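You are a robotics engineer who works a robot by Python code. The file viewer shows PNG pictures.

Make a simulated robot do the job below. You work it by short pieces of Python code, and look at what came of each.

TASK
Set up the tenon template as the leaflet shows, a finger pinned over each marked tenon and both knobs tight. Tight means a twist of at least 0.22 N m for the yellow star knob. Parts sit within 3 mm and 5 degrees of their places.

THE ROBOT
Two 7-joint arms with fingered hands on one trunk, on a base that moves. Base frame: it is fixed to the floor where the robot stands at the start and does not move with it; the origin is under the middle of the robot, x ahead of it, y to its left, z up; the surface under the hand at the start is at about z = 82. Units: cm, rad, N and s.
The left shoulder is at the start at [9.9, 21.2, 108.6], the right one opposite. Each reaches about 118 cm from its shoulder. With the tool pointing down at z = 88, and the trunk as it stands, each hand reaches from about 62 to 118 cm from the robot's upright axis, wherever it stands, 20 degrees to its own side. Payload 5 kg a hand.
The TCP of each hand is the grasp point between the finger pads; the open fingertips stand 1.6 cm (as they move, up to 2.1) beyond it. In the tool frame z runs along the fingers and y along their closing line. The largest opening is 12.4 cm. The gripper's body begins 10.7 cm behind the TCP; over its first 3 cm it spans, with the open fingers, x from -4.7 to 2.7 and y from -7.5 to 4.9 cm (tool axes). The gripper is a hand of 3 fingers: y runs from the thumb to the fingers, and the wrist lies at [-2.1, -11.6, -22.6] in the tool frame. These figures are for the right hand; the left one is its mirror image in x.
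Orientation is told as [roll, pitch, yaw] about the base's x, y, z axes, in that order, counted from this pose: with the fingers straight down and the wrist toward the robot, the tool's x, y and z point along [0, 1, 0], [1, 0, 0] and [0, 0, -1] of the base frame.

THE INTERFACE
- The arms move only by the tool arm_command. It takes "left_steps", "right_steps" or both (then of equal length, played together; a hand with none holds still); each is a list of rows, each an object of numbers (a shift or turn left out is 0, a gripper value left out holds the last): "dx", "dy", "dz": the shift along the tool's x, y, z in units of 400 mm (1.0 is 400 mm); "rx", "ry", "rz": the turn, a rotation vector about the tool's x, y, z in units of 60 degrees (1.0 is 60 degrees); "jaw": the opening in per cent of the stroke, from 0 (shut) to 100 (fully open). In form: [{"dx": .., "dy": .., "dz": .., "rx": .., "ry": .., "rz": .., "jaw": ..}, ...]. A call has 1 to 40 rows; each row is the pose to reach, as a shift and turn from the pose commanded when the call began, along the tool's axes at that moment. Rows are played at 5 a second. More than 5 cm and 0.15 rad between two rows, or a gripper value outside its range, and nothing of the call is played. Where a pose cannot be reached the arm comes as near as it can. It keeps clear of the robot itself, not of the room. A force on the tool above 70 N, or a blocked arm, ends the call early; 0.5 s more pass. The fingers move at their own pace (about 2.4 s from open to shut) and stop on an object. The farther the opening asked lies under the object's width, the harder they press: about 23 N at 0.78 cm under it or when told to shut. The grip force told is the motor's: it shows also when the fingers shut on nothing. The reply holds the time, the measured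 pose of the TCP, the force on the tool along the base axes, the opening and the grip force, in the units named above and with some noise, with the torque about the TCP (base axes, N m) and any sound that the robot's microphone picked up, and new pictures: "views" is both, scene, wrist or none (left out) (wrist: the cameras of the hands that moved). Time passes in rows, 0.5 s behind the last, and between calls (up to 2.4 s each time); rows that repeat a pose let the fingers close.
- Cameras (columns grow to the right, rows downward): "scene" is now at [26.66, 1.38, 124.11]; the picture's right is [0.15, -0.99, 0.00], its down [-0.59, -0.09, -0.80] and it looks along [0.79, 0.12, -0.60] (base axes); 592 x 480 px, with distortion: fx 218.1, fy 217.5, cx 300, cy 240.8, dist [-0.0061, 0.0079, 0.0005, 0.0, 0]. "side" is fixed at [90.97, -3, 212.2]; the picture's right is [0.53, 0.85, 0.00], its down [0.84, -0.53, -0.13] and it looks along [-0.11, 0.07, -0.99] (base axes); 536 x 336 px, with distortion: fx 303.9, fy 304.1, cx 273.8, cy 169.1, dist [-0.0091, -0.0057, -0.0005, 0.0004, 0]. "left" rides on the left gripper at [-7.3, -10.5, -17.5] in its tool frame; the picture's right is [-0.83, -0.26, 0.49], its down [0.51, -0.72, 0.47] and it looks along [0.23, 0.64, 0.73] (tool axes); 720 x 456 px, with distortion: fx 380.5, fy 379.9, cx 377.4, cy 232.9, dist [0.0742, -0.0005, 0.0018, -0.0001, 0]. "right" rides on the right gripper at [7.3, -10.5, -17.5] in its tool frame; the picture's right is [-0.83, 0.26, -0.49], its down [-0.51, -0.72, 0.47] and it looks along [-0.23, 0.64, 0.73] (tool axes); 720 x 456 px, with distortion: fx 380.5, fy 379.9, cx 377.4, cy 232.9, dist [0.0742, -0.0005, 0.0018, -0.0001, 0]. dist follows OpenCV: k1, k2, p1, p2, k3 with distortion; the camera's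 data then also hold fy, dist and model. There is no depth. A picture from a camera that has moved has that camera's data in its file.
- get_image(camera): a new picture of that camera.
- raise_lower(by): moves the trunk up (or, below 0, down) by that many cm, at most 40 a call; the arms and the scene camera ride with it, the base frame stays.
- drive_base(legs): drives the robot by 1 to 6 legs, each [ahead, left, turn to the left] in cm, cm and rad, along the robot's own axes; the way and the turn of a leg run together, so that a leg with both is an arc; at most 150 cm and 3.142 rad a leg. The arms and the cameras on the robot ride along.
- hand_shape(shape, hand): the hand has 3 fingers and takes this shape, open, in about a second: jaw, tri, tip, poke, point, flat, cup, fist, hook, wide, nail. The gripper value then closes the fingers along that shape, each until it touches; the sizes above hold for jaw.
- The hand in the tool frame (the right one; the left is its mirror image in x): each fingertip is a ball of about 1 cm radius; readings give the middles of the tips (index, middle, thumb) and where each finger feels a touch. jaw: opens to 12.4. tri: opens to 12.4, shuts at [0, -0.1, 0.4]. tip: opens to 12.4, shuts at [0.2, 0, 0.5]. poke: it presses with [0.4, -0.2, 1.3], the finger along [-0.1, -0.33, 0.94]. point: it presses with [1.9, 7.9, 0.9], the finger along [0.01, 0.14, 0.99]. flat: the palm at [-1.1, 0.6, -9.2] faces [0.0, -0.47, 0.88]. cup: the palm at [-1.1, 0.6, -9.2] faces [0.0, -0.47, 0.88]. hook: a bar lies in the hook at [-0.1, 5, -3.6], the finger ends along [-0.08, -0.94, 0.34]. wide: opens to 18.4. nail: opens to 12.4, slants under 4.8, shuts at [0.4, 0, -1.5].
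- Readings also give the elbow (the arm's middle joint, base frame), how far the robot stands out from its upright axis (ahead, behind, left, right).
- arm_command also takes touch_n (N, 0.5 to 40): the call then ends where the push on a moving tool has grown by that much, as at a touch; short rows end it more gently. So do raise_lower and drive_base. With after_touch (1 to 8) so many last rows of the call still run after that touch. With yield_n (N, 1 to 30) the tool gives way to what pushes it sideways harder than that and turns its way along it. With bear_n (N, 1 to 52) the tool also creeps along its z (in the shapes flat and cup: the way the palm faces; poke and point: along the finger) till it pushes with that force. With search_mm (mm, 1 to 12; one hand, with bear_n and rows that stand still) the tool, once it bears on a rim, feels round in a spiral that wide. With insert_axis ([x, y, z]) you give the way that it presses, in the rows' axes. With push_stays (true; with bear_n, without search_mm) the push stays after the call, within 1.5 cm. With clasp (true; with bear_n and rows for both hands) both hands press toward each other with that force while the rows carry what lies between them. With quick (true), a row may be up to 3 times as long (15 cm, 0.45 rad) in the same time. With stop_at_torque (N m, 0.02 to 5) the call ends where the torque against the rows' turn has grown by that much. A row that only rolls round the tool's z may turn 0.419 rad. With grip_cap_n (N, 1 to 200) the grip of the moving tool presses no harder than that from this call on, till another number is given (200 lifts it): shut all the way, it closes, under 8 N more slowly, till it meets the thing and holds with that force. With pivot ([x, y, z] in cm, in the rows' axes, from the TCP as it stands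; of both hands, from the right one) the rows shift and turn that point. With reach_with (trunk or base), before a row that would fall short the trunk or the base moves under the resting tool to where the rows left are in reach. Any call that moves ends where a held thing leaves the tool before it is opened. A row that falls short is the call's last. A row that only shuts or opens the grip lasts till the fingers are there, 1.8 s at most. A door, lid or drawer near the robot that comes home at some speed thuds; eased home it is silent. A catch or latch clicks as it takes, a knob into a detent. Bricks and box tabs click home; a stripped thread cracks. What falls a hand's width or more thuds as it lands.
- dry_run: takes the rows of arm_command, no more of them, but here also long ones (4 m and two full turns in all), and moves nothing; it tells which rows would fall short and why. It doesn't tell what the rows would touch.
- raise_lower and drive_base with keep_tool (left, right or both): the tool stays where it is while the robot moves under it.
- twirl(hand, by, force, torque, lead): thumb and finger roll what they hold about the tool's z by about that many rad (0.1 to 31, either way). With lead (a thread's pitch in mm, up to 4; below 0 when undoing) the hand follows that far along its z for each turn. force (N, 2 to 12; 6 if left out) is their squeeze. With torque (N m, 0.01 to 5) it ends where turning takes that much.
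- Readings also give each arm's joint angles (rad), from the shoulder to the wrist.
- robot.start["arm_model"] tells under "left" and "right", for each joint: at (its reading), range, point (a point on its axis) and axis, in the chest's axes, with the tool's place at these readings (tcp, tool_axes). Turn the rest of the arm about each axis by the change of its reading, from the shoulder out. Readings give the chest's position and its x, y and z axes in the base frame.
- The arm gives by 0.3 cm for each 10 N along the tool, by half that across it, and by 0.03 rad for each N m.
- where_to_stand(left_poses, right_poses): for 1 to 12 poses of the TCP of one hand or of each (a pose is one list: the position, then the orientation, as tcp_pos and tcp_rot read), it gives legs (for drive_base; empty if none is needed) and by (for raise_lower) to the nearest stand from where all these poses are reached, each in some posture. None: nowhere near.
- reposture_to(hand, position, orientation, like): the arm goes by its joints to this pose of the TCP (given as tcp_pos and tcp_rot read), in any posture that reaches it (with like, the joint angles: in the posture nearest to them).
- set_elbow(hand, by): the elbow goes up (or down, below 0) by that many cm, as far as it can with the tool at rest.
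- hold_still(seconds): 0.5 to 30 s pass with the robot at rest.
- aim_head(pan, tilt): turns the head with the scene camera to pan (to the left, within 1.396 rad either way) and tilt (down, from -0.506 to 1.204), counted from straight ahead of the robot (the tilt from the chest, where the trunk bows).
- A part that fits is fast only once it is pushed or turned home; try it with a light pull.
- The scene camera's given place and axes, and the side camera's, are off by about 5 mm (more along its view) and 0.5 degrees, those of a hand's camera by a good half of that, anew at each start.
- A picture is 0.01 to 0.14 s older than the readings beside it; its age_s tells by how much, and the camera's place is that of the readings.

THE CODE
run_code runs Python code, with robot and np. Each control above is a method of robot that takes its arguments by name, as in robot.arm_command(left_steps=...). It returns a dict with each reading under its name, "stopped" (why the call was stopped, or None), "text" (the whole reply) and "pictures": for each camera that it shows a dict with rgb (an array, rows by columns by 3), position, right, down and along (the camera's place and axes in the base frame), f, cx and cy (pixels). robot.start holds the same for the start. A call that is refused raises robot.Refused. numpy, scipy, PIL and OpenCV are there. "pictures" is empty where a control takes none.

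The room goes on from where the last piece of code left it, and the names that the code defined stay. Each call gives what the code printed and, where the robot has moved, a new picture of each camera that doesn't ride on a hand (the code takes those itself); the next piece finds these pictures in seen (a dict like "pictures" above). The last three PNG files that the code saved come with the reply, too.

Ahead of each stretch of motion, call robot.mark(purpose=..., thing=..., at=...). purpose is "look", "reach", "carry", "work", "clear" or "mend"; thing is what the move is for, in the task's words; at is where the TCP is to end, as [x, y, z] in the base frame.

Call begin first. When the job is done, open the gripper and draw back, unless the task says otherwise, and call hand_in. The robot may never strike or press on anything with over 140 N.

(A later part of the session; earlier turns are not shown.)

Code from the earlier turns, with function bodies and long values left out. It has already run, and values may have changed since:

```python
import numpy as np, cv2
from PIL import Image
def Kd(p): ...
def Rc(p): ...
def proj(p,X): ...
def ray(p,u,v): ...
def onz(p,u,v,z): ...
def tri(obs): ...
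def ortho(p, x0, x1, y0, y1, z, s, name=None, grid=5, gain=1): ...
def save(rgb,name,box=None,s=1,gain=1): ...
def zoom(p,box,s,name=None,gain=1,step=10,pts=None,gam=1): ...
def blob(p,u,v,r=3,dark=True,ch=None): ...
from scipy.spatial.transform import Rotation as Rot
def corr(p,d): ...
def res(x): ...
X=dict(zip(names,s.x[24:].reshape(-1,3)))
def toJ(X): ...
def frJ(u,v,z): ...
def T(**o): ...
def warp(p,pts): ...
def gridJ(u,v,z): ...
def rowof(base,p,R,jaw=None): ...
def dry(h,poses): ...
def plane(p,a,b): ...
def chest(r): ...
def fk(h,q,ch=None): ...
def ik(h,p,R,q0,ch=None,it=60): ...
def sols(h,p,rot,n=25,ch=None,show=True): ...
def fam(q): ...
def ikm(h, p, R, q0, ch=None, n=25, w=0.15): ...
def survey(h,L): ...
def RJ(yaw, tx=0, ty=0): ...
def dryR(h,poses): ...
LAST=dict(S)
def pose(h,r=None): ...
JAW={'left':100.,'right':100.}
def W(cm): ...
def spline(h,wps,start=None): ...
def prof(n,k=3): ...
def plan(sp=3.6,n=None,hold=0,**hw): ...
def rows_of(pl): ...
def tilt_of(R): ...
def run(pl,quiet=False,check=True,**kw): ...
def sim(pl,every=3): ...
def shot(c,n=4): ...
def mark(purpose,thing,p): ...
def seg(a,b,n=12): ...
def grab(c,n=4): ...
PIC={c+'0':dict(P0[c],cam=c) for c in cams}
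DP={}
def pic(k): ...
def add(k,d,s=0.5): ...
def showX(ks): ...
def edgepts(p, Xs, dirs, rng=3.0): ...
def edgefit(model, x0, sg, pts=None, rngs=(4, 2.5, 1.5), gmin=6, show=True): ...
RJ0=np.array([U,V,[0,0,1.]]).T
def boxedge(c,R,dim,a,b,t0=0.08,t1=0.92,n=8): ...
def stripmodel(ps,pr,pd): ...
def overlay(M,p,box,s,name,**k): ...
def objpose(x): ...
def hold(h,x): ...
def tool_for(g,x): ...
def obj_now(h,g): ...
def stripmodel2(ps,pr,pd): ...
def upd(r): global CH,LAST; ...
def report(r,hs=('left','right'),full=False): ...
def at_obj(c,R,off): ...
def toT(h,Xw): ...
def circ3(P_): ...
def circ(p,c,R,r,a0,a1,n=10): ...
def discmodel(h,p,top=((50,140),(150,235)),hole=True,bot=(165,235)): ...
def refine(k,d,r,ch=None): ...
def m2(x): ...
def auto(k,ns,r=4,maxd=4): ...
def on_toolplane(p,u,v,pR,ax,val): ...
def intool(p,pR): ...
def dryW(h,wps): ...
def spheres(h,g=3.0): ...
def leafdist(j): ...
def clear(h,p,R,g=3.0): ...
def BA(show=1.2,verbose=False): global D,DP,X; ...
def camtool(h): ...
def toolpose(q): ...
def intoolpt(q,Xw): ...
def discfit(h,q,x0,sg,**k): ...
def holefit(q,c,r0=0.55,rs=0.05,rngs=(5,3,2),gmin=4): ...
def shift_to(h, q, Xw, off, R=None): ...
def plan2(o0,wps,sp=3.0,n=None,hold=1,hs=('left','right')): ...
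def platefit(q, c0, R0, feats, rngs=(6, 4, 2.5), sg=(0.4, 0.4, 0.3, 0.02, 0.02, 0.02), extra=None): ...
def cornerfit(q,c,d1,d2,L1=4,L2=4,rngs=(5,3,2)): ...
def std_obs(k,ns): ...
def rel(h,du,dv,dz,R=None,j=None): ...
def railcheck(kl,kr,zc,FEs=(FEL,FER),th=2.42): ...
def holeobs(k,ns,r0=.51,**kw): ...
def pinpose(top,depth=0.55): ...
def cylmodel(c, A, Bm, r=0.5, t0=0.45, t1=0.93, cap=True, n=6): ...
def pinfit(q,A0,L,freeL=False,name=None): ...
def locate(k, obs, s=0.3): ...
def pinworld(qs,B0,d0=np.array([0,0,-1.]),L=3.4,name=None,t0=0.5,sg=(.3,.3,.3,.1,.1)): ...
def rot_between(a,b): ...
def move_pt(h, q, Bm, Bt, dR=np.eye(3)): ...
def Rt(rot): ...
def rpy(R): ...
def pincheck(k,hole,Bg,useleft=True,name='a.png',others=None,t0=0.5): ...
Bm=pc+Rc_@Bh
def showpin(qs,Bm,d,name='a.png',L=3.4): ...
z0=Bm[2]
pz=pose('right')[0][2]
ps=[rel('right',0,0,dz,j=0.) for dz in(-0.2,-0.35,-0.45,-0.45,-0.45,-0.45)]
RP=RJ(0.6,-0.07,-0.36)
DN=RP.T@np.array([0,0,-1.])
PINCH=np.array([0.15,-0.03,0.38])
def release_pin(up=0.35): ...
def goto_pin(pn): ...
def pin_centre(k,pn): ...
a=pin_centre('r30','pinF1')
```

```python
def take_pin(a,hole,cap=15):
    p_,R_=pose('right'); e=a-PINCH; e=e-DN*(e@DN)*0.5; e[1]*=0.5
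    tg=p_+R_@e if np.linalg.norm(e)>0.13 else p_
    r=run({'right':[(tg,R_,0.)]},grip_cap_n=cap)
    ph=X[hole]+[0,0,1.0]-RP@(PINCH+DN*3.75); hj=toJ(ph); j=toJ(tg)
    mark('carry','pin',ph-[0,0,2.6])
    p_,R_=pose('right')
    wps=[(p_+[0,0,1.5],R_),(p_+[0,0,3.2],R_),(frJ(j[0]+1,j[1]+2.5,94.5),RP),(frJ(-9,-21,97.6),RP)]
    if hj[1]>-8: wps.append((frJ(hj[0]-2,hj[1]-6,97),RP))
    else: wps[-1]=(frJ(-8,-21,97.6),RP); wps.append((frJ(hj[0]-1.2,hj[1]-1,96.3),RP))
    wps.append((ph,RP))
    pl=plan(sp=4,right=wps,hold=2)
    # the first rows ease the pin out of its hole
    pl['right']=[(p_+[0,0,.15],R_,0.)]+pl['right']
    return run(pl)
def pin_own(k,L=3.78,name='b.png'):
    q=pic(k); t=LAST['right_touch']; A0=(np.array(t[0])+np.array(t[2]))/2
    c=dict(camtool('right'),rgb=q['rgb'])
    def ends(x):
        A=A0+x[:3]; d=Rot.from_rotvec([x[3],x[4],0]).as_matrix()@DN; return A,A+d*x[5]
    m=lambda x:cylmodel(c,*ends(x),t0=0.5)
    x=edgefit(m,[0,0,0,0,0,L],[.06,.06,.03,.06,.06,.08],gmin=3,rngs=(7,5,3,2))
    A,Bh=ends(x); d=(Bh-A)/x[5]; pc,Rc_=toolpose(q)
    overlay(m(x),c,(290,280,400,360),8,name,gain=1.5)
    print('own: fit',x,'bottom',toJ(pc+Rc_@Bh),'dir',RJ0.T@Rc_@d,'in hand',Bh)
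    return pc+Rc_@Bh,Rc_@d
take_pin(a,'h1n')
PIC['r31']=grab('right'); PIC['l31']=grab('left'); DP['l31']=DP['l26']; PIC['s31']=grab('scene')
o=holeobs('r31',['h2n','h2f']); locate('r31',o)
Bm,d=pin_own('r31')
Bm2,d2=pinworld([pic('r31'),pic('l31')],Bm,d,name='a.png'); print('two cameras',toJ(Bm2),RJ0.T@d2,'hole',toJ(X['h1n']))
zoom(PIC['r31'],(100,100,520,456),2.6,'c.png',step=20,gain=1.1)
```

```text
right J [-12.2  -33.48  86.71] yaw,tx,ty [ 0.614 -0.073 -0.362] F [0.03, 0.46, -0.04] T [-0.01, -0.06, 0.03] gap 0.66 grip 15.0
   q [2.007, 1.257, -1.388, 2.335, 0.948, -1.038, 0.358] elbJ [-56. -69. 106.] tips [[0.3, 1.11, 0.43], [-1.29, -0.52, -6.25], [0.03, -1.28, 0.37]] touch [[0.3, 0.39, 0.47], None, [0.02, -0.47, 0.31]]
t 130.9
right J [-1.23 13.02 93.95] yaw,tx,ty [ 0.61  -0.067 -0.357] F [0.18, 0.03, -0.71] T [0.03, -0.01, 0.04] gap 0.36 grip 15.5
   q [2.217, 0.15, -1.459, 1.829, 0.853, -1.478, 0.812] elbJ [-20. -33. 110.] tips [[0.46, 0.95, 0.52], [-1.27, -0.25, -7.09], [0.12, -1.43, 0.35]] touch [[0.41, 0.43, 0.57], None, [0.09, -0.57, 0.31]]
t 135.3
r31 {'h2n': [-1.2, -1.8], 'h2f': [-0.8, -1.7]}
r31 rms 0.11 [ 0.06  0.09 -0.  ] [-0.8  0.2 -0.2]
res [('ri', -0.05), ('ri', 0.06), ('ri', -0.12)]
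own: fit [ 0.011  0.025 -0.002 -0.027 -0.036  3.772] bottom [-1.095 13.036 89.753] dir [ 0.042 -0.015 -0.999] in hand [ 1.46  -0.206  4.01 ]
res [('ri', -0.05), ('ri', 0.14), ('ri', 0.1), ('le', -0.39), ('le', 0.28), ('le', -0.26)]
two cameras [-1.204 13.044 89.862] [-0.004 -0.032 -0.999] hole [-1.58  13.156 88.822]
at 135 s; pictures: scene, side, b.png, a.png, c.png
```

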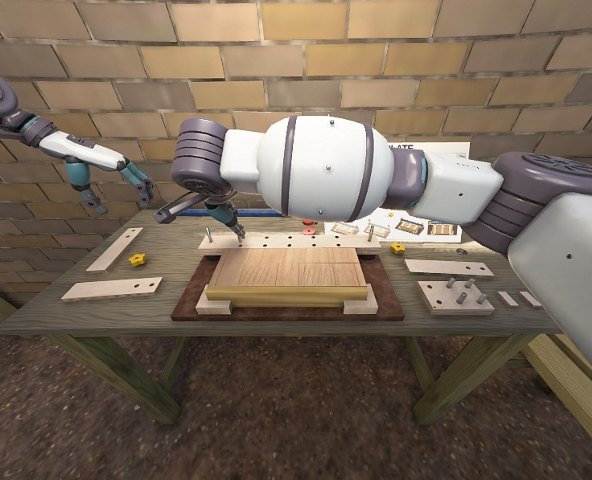

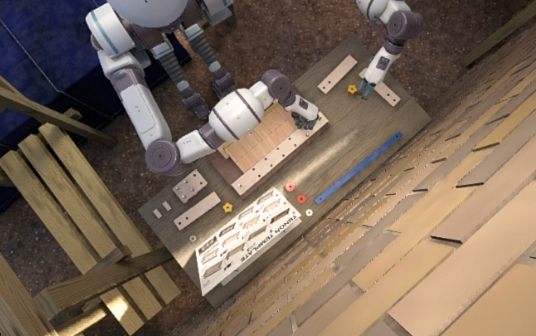

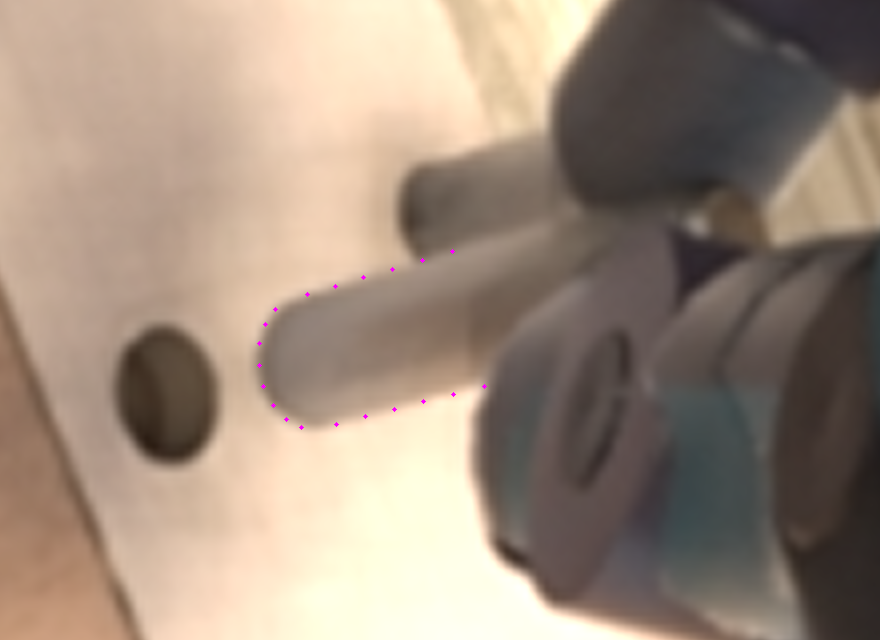

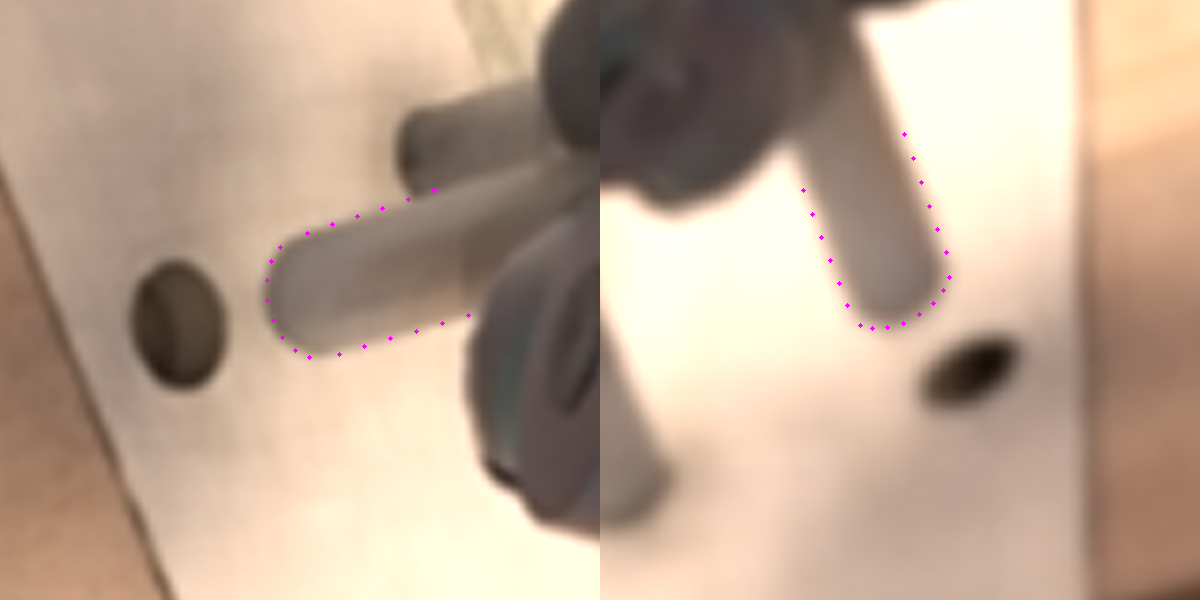

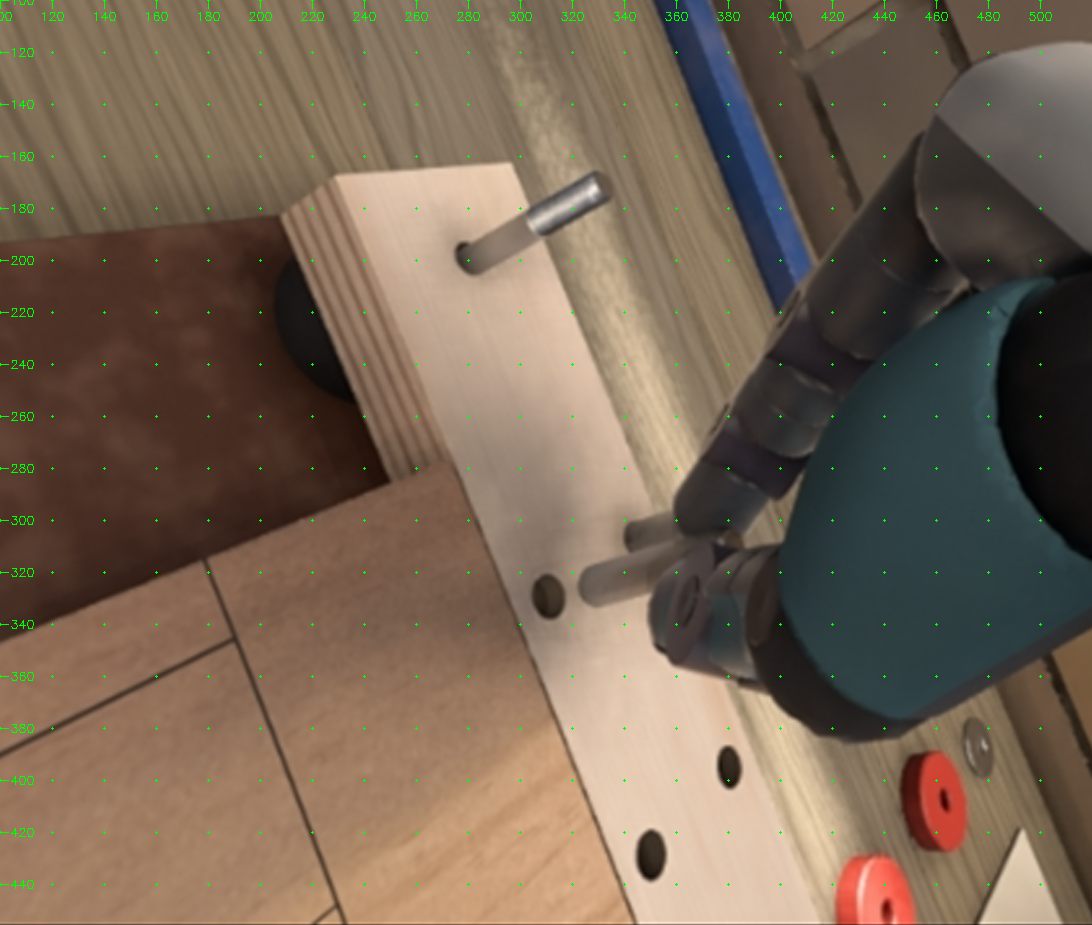

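```python
def cmdR(h):
    # the axes that the rows refer to, read off dry runs of long shifts
    key=h+' fingertips at the last pose, as now bent (base frame)'
    def tips(**row): return np.mean(robot.dry_run(**{h+'_steps':[row]})[key],0)
    cols=[]
    for a in('dx','dy','dz'): cols.append((tips(**{a:3.0})-tips(**{a:-3.0}))/240)
    u,s,vt=np.linalg.svd(np.array(cols).T); return u@vt,s
Rcm,s=cmdR('right'); print(s,tilt_of(Rcm),tilt_of(pose('right')[1]),tilt_of(toolpose(pic('r31'))[1]))
Rcm,s=cmdR('left'); print(s,tilt_of(Rcm),tilt_of(pose('left')[1]),tilt_of(toolpose(pic('l31'))[1]))
def insert_pin(hole,Bm,d):
    q=pic(LASTPIC); dR=rot_between(d,np.array([0,0,-1.]))
    ang=Rot.from_matrix(dR).as_rotvec(); dR=Rot.from_rotvec(ang*0.7 if np.linalg.norm(ang)>0.03 else ang*0).as_matrix()
    gap=Bm[2]-X[hole][2]; pz=pose('right')[0][2]
    hs=[gap-(gap-0.3)*.45,0.38,0.25,0.0,-0.3,-0.6,-0.9,-1.2,-1.5,-1.8,-2.05,-2.2,-2.2]
    ps=[]
    for i,hh in enumerate(hs):
        f=0.6 if i==0 else 1
        tgt=X[hole]+[0,0,hh]; tgt[:2]=Bm[:2]+(tgt[:2]-Bm[:2])*f
        ps.append(move_pt('right',q,Bm,tgt,dR)+(0.,))
    r=run({'right':ps},touch_n=10)
    dep=-(gap+pose('right')[0][2]-pz); print('depth %.2f'%dep); return dep
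LASTPIC='r31'
insert_pin('h1n',Bm2,d2)
PIC['r32']=grab('right'); zoom(PIC['r32'],(280,250,430,380),7,'a.png',gain=1.5)
```

```text
[1. 1. 1.] [ 0.61  -0.065 -0.359] [ 0.61  -0.067 -0.357] [ 0.611 -0.068 -0.36 ]
[1. 1. 1.] [-1.105  0.001  0.007] [-1.105  0.002  0.008] [-1.105 -0.     0.007]
STOPPED: stopped in row 8 (right hand): the force on the tool changed by as much as was asked; the commanded pose now lies on the row's line, as far along as the tool got
right J [-1.75 13.2  92.99] yaw,tx,ty [ 0.61  -0.077 -0.344] F [0.3, -0.1, 3.3] T [0.01, 0.01, -0.01] gap 0.45 grip 15.2
   q [2.194, 0.159, -1.459, 1.85, 0.829, -1.473, 0.829] elbJ [-20. -34. 109.] tips [[0.41, 1.01, 0.58], [-1.27, -0.25, -7.09], [0.2, -1.26, 0.33]] touch [[0.39, 0.46, 0.48], None, [0.19, -0.54, 0.45]]
t 137.4
depth -0.08
at 137 s; pictures: scene, side, a.png
```

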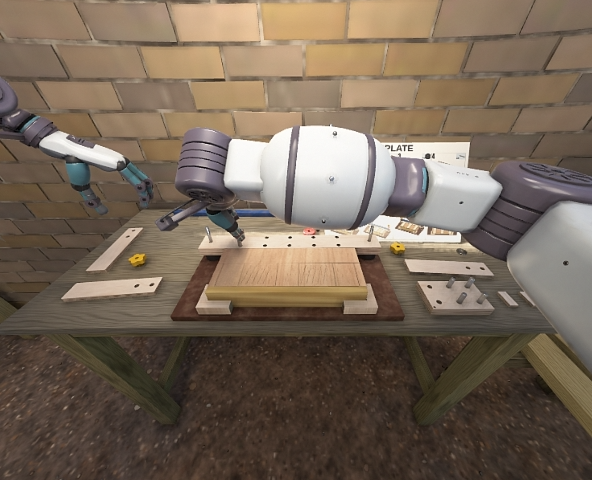

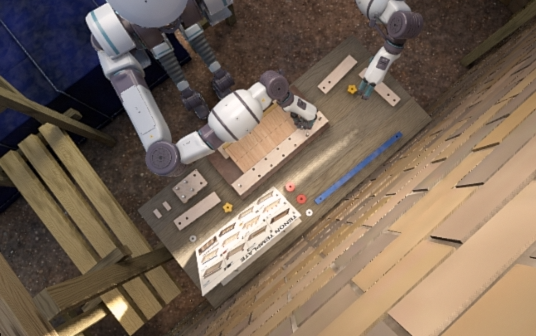

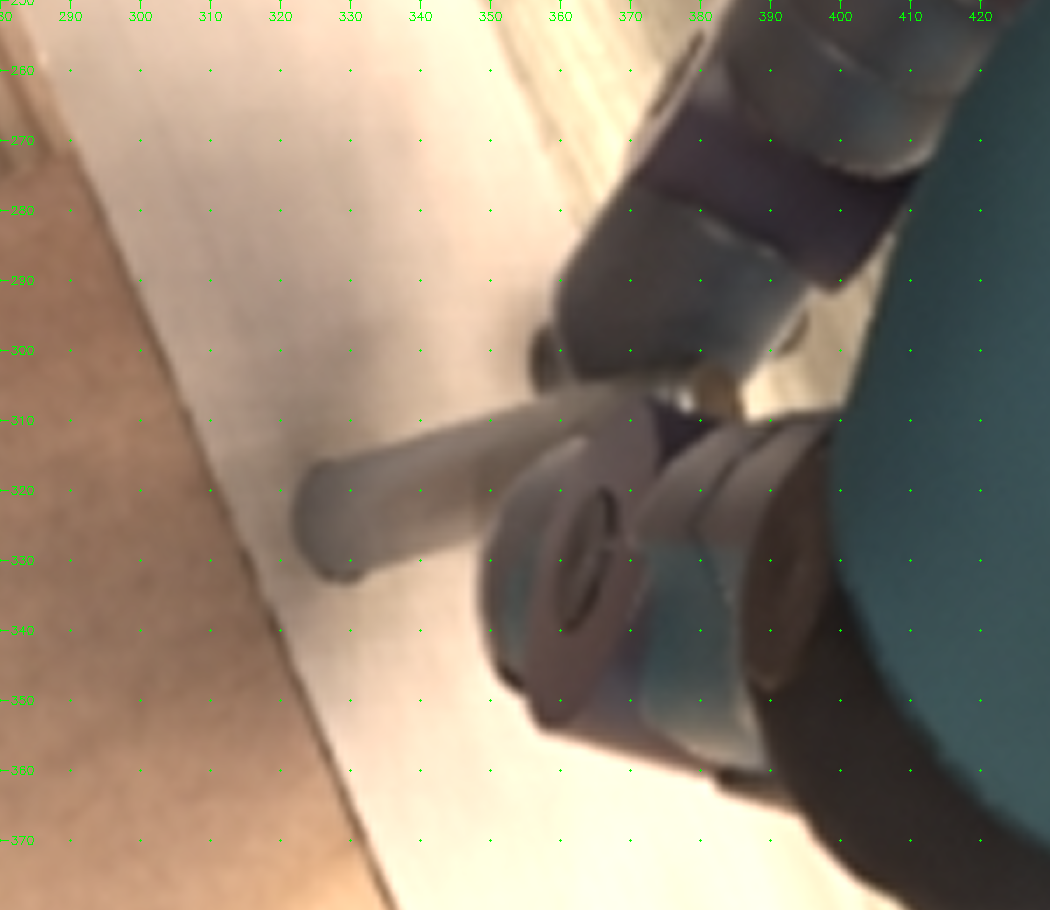

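```python
PIC['l32']=grab('left'); DP['l32']=DP['l26']
o=holeobs('r32',['h2n','h2f']); locate('r32',o)
Bh=intoolpt(pic('r31'),Bm2); dh=toolpose(pic('r31'))[1].T@d2
pc,Rc_=toolpose(pic('r32')); B3=pc+Rc_@Bh; print('rigid',toJ(B3),RJ0.T@Rc_@dh,'hole',toJ(X['h1n']))
B4,d4=pinworld([pic('r32'),pic('l32')],B3,Rc_@dh,name='a.png',sg=(.1,.1,.05,.05,.05)); print('fit',toJ(B4),RJ0.T@d4)
ims=[]
for q,w in[(pic('r32'),16),(pic('l32'),12)]:
    uv=np.round(proj(q,X['h1n'])); ims.append(zoom(q,np.r_[uv-w,uv+w],336/w,None,step=0,gain=1.3,pts=proj(q,circ(q,X['h1n'],np.eye(3),.51,0,6.28,17)[1])))
Image.fromarray(np.hstack(ims)).save('b.png')
```

```text
r32 {'h2n': [0.0, -2.0], 'h2f': [0.2, -2.0]}
r32 rms 0.11 [-0.    0.09 -0.  ] [-0.9 -0.1  0.1]
rigid [-1.75  13.175 88.869] [-0.006 -0.013 -1.   ] hole [-1.58  13.156 88.822]
res [('ri', -0.11), ('ri', 0.13), ('ri', -0.01), ('le', -0.06), ('le', 0.47), ('le', 0.2)]
fit [-1.717 13.236 88.784] [ 0.017 -0.015 -1.   ]
at 137 s; pictures: a.png, b.png
```

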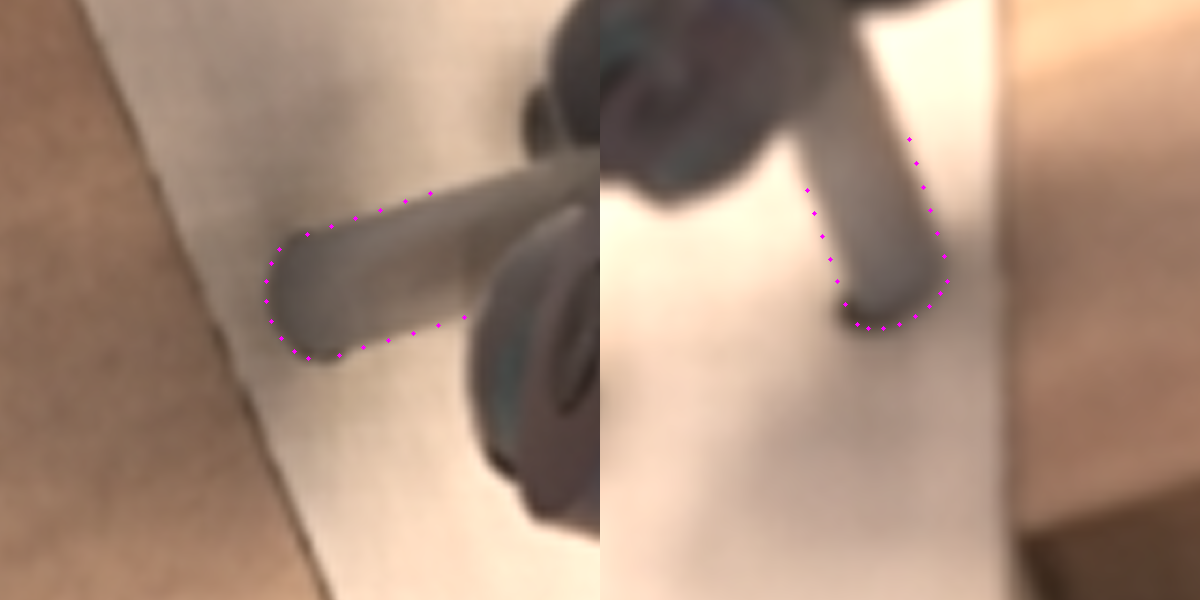

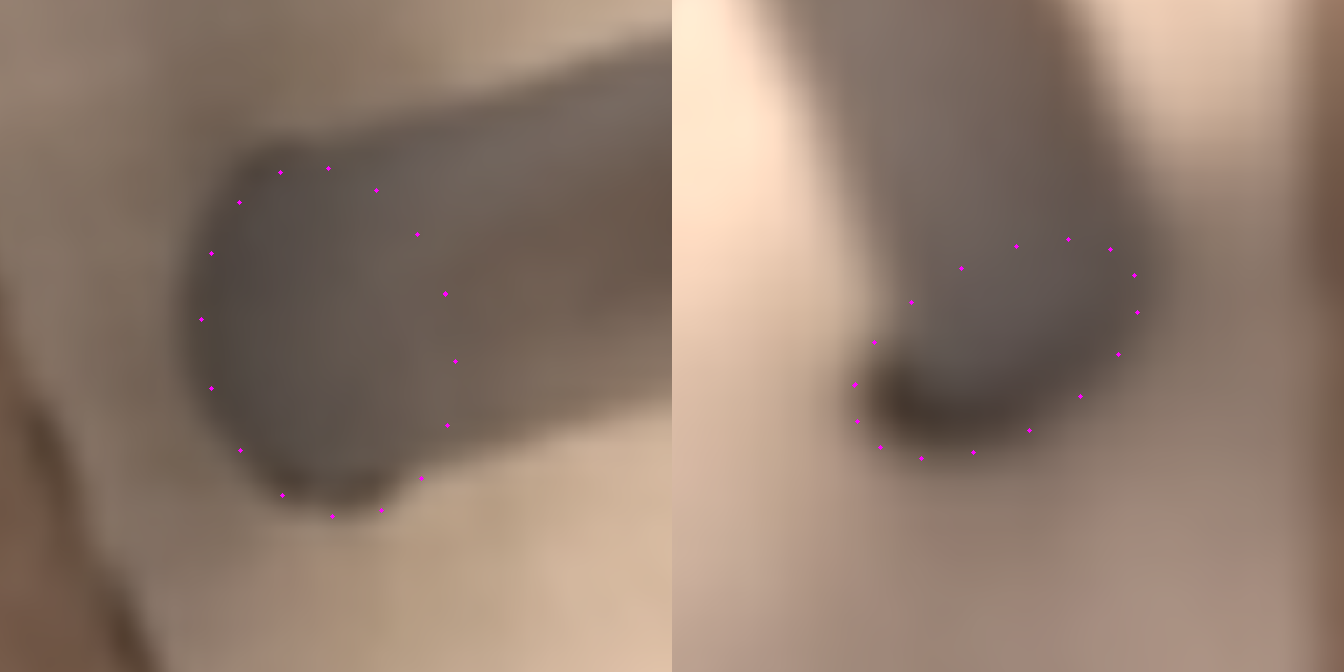

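```python
def cmdP(h):
    key=h+' fingertips at the last pose, as now bent (base frame)'; R=cmdR(h)[0]; rs=np.random.RandomState(1); o=[]
    for i in range(6):
        d=rs.uniform(-.5,.5,3); t=np.array(robot.dry_run(**{h+'_steps':[dict(dx=d[0]/40,dy=d[1]/40,dz=d[2]/40)]})[key])
        o.append((t-(np.array(LAST[h+'_fingertips'])+d)@R.T).mean(0))
    return np.mean(o,0),R
print('commanded',toJ(cmdP('right')[0]),'read',toJ(pose('right')[0]),'camera',toJ(toolpose(pic('r32'))[0]))
print('left commanded',toJ(cmdP('left')[0]),'read',toJ(pose('left')[0]),'camera',toJ(toolpose(pic('l26'))[0]))
pz=pose('right')[0][2]
ps=[rel('right',.14*f,-.04*f,dz,j=0.) for f,dz in((.5,.15),(1,.15),(1,0),(1,-.3),(1,-.6),(1,-.9),(1,-1.2),(1,-1.5),(1,-1.8),(1,-2.0),(1,-2.1),(1,-2.1))]
r=run({'right':ps},touch_n=10)
print('depth',pz-pose('right')[0][2])
print('commanded',toJ(cmdP('right')[0]))
PIC['r33']=grab('right'); zoom(PIC['r33'],(280,250,430,380),7,'a.png',gain=1.5)
```

```text
commanded [-1.768 13.09  92.852] read [-1.747 13.197 92.99 ] camera [-1.729 13.074 93.031]
left commanded [ 2.1   41.983 99.087] read [ 2.089 41.843 99.22 ] camera [ 2.183 41.97  98.984]
STOPPED: stopped in row 7 (right hand): the force on the tool changed by as much as was asked; the commanded pose now lies on the row's line, as far along as the tool got
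right J [-1.54 13.12 92.72] yaw,tx,ty [ 0.61  -0.077 -0.344] F [-0.6, -0.4, -1.1] T [0.01, 0.0, 0.03] gap 0.49 grip 15.0
   q [2.187, 0.159, -1.457, 1.848, 0.824, -1.475, 0.826] elbJ [-20. -33. 109.] tips [[0.41, 1.01, 0.58], [-1.27, -0.25, -7.09], [0.29, -1.25, 0.3]] touch [[0.43, 0.36, 0.49], None, [0.22, -0.53, 0.34]]
t 139.2
depth 0.269999999999996
commanded [-1.631 13.044 92.764]
at 139 s; pictures: scene, side, a.png
```

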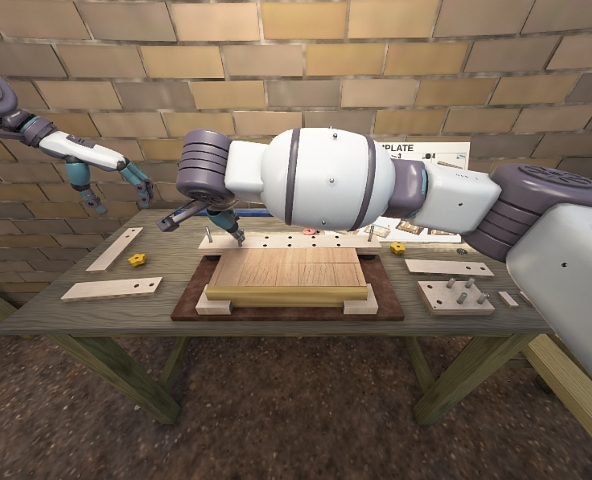

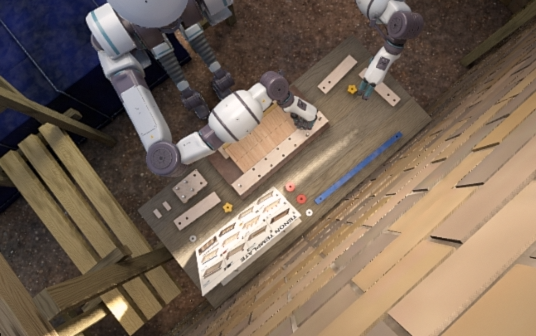

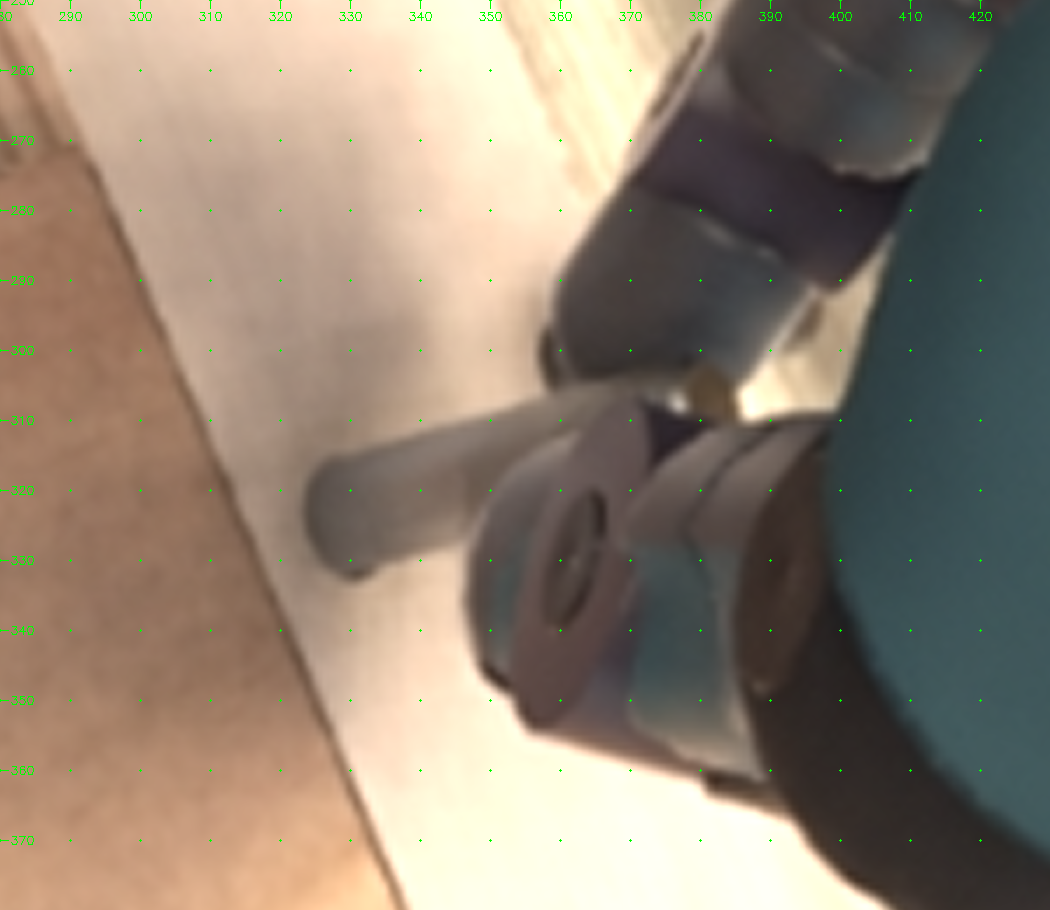

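```python
def bear(h,n=10,search=2,rows=3,**kw):
    ax=pose(h)[1].T@np.array([0,0,-1.]); pz=pose(h)[0][2]
    a=dict(bear_n=n,insert_axis=[float(x) for x in ax]); 
    if search: a['search_mm']=search
    r=upd(robot.arm_command(**{h+'_steps':[{}]*rows},**a,**kw)); report(dict(LAST,**r),[h]); print('sank',pz-pose(h)[0][2]); return r
mark('work','pin',pose('right')[0]-[0,0,1.4])
r=bear('right'); print(r['text'][:400])
PIC['r34']=grab('right'); zoom(PIC['r34'],(280,250,430,380),7,'a.png',gain=1.5)
```

```text
right J [-1.78 13.3  90.97] yaw,tx,ty [ 0.61  -0.084 -0.344] F [0.63, 0.21, 4.87] T [-0.04, 0.0, 0.0] gap 0.69 grip 14.8
   q [2.14, 0.155, -1.449, 1.854, 0.775, -1.485, 0.82] elbJ [-20. -34. 107.] tips [[0.27, 0.96, 0.43], [-1.29, -0.29, -7.21], [0.01, -1.4, 0.33]] touch [[0.18, 0.34, 0.5], None, [-0.02, -0.63, 0.41]]
   {'the right tool went since the first touch': [-0.14, 0.18, -0.27]}
t 157.2
sank 1.75
clock: 157.2
left_tcp_pos: [68.95, 52.92, 99.1]
left_tcp_rot: [0.008, 0.0, -0.961]
left_contact_force: [0.4, -0.7, -0.7]
left_mean force: [0.02, -0.1, -0.02]
left_ft_torque: [0.02, 0.0, -0.01]
left_finger_gap: 6.78
left_grip_force: 0.0
left_shape: jaw
left_fingertips: [[-0.82, 4.34, 0.46], [1.51, 4.47, 0.5], [0.05, -4.45, 0.37]]
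left_joint angles: [1.866, 1.365, -0.899, 1.578, 1.939, -1.436, -0.73
at 157 s; pictures: scene, side, a.png
```

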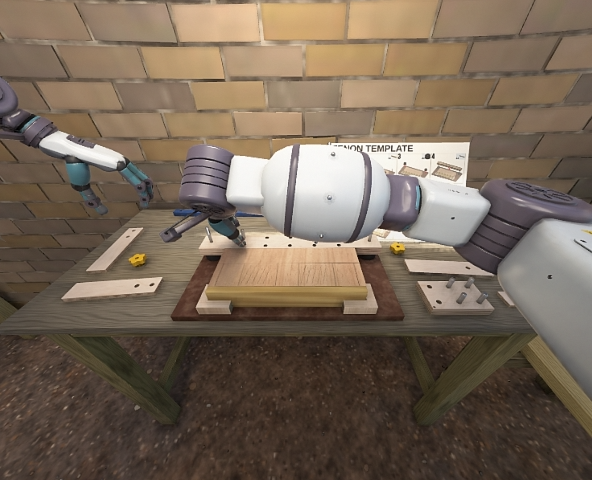

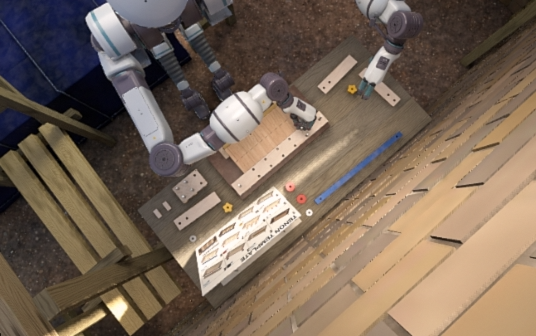

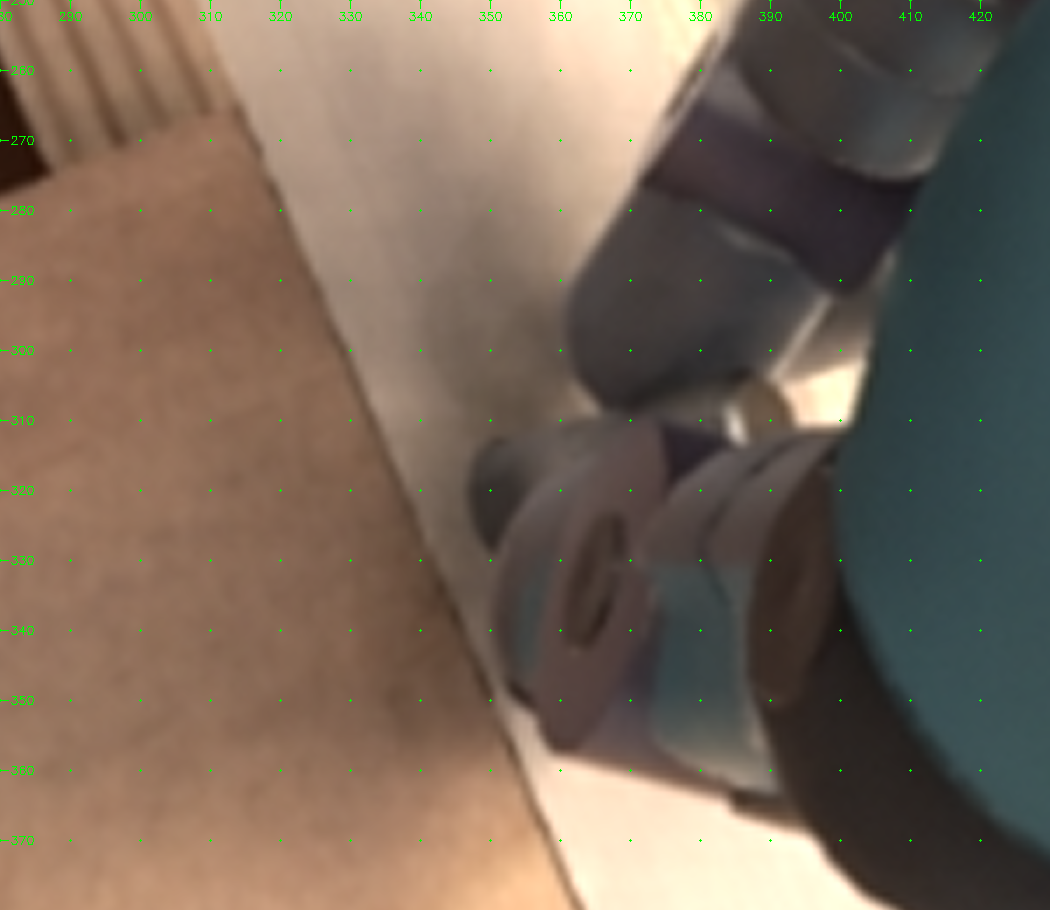

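```python
release_pin(0.2); goto_pin('pinN2'); a=pin_centre('r35','pinN2')
print('cmd',toJ(cmdP('right')[0]))
PIC['l35']=grab('left'); DP['l35']=DP['l26']
zoom(PIC['l35'],(430,30,520,100),10,'a.png',step=0,pts=proj(pic('l35'),np.array([X['h1f']+[0,0,2.75],X['h1n']+[0,0,2.75]])))
```

```text
right J [-16.29 -37.84  86.65] yaw,tx,ty [ 0.611 -0.07  -0.361] F [-0.02, -0.08, -0.51] T [-0.02, 0.03, -0.02] gap 2.45 grip 0.0
   q [1.885, 1.407, -1.278, 2.389, 0.997, -0.979, 0.269] elbJ [-63. -71. 107.] tips [[0.13, 2.11, 0.53], [-1.16, -0.49, -5.64], [-0.04, -2.18, 0.34]] touch None
t 163.6
res [('ri', -0.88), ('ri', 1.61), ('ri', 0.09)]
pin point in hand [ 0.022 -0.156  0.392] shift seen [ 0.036 -0.144 -0.067]
cmd [-16.458 -37.783  86.666]
at 164 s; pictures: scene, side, c.png, a.png
```

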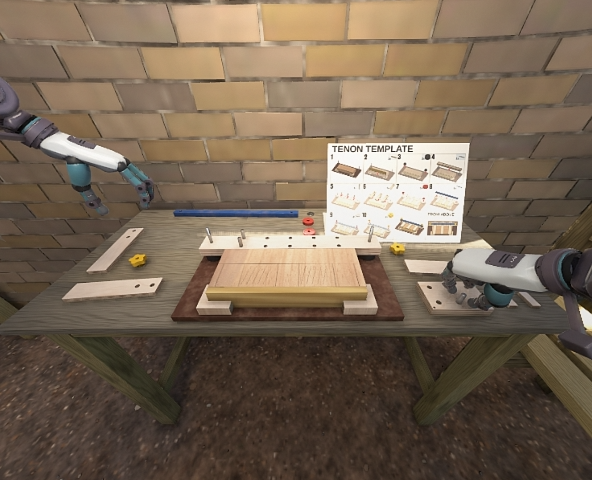

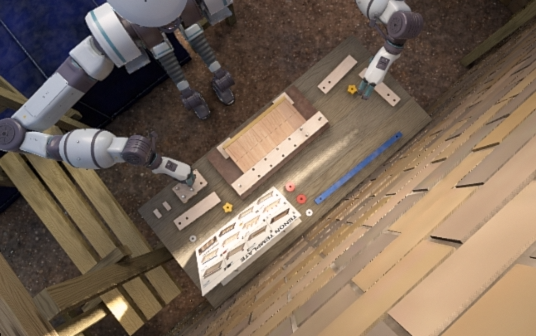

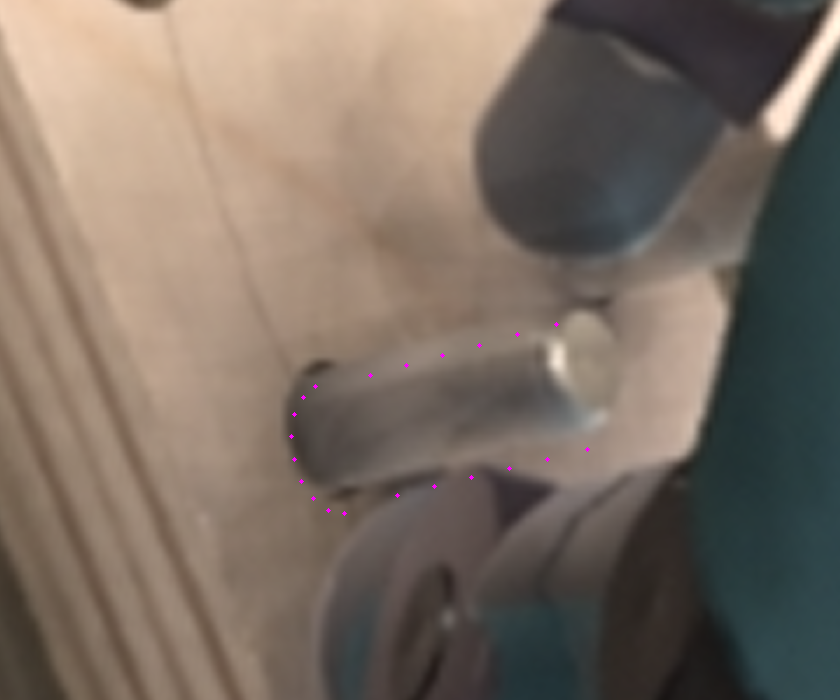

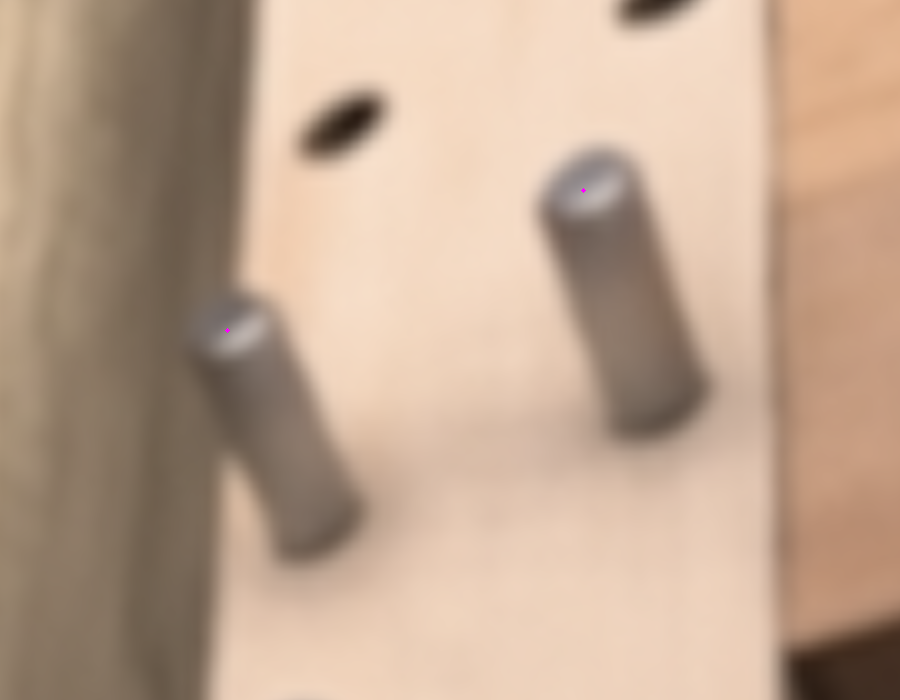

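```python
def meas(h,r=None):
    r=r or LAST
    return np.array(r[h+'_tcp_pos'],float),Rt(r[h+'_tcp_rot'])
CMD={}
def pose(h,r=None):
    if r is not None: return meas(h,r)
    if h not in CMD: CMD[h]=cmdP(h)
    return CMD[h][0].copy(),CMD[h][1].copy()
def run(pl,quiet=False,check=True,**kw):
    rw=rows_of(pl)
    if check:
        t=robot.dry_run(**rw)['text']
        if 'fall short' in t: print(t); raise RuntimeError('not in reach')
    r=upd(robot.arm_command(**rw,**kw))
    for h in pl:
        JAW[h]=pl[h][-1][2]
        if r.get('stopped') or any(k in kw for k in('bear_n','yield_n')): CMD.pop(h,None)
        else: CMD[h]=(np.array(pl[h][-1][0]),np.array(pl[h][-1][1]))
    if not quiet or r.get('stopped'): report(dict(LAST,**r),list(pl))
    return r
def take_pin(a,hole,cap=17):
    p_,R_=pose('right'); e=a-PINCH; e=e-DN*(e@DN)*0.5; e[1]*=0.5
    tg=p_+R_@e if np.linalg.norm(e)>0.13 else p_
    r=run({'right':[(tg,R_,0.)]},grip_cap_n=cap)
    ph=X[hole]+[0,0,0.95]-RP@np.array([1.52,-0.24,3.87]); hj=toJ(ph); j=toJ(tg)
    mark('carry','pin',ph-[0,0,2.6])
    p_,R_=pose('right')
    wps=[(p_+[0,0,1.5],R_),(p_+[0,0,3.2],R_),(frJ(j[0]+1,j[1]+2.5,94.5),RP),(frJ(-9,-21,97.6),RP)]
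    if hj[1]>-8: wps.append((frJ(hj[0]-1.2,hj[1]-4,97.2),RP))
    else: wps[-1]=(frJ(-8,-21,97.6),RP); wps.append((frJ(hj[0]-1.2,hj[1]-1.5,97),RP))
    wps.append((ph+[0,0,1.0],RP))
    pl=plan(sp=4,right=wps)
    pl['right']=[(p_+[0,0,.15],R_,0.)]+pl['right']+[(ph+[0,0,z],RP,0.) for z in(.6,.3,0,0,0)]
    return run(pl)
def hover_check(k,hole,others,L=3.7):
    global LASTPIC
    LASTPIC=k; PIC[k]=grab('right'); PIC['s'+k]=grab('scene')
    o=holeobs(k,others); locate(k,o)
    Bm,d=pin_own(k,L); e=toolpose(pic(k))[0]-pose('right')[0]
    print('hole',toJ(X[hole]),'camera minus commanded',RJ0.T@e)
    zoom(PIC[k],(200,200,520,456),3,'c.png',step=20,gain=1.1)
    return Bm,d,e
take_pin(PINCH,'h3f')
Bm,d,e=hover_check('r36','h3f',['h2n','h2f','h3n','h4n','h4f'])
qs=pic('sr36'); o=holeobs('sr36',['h2n','h2f','h4n','h4f','h5n','h5f','h3n']); locate('sr36',o); qs=pic('sr36'); showpin([pic('r36'),qs],Bm,d)
```

```text
right J [-16.29 -37.83  86.66] yaw,tx,ty [ 0.611 -0.07  -0.361] F [0.04, 0.02, 0.15] T [-0.01, 0.02, 0.02] gap 0.76 grip 17.3
   q [1.885, 1.407, -1.278, 2.389, 0.997, -0.979, 0.269] elbJ [-63. -71. 107.] tips [[0.3, 1.17, 0.46], [-1.26, -0.41, -6.34], [-0.1, -1.34, 0.34]] touch [[0.22, 0.51, 0.4], None, [0.02, -0.5, 0.49]]
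t 165.3
right J [ 2.13  0.13 93.88] yaw,tx,ty [ 0.611 -0.07  -0.361] F [0.05, 0.37, -0.23] T [-0.03, 0.02, 0.03] gap 0.67 grip 17.0
   q [2.143, 0.394, -1.377, 1.913, 0.853, -1.421, 0.639] elbJ [-24. -44. 107.] tips [[0.3, 1.17, 0.46], [-1.19, -0.3, -7.18], [0.07, -1.31, 0.29]] touch [[0.32, 0.48, 0.36], None, [0.14, -0.49, 0.4]]
t 169.9
r36 {'h2n': [2.8, 0.1], 'h2f': [2.5, 0.1], 'h3n': [2.9, -0.2], 'h4f': [1.9, 1.1]}
r36 rms 0.31 [-0.14  0.    0.01] [ 1.1 -0.7 -1.5]
res [('ri', -0.17), ('ri', 0.01), ('ri', -0.04)]
own: fit [ 0.017  0.031 -0.001 -0.027 -0.018  3.699] bottom [ 2.325  0.266 89.752] dir [ 0.036 -0.001 -0.999] in hand [ 1.485 -0.133  3.86 ]
hole [ 2.032  0.254 88.824] camera minus commanded [ 0.17  -0.024 -0.051]
sr36 {'h2n': [0.3, 0.1], 'h2f': [0.3, 0.1], 'h4n': [0.5, -0.1], 'h4f': [0.4, -0.0], 'h5n': [0.3, -0.0], 'h5f': [0.5, -0.0], 'h3n': [0.5, -0.0]}
sr36 rms 0.07 [-0.05 -0.    0.01] [ 0.  -0.9  0.2]
at 170 s; pictures: scene, side, b.png, c.png, a.png
```

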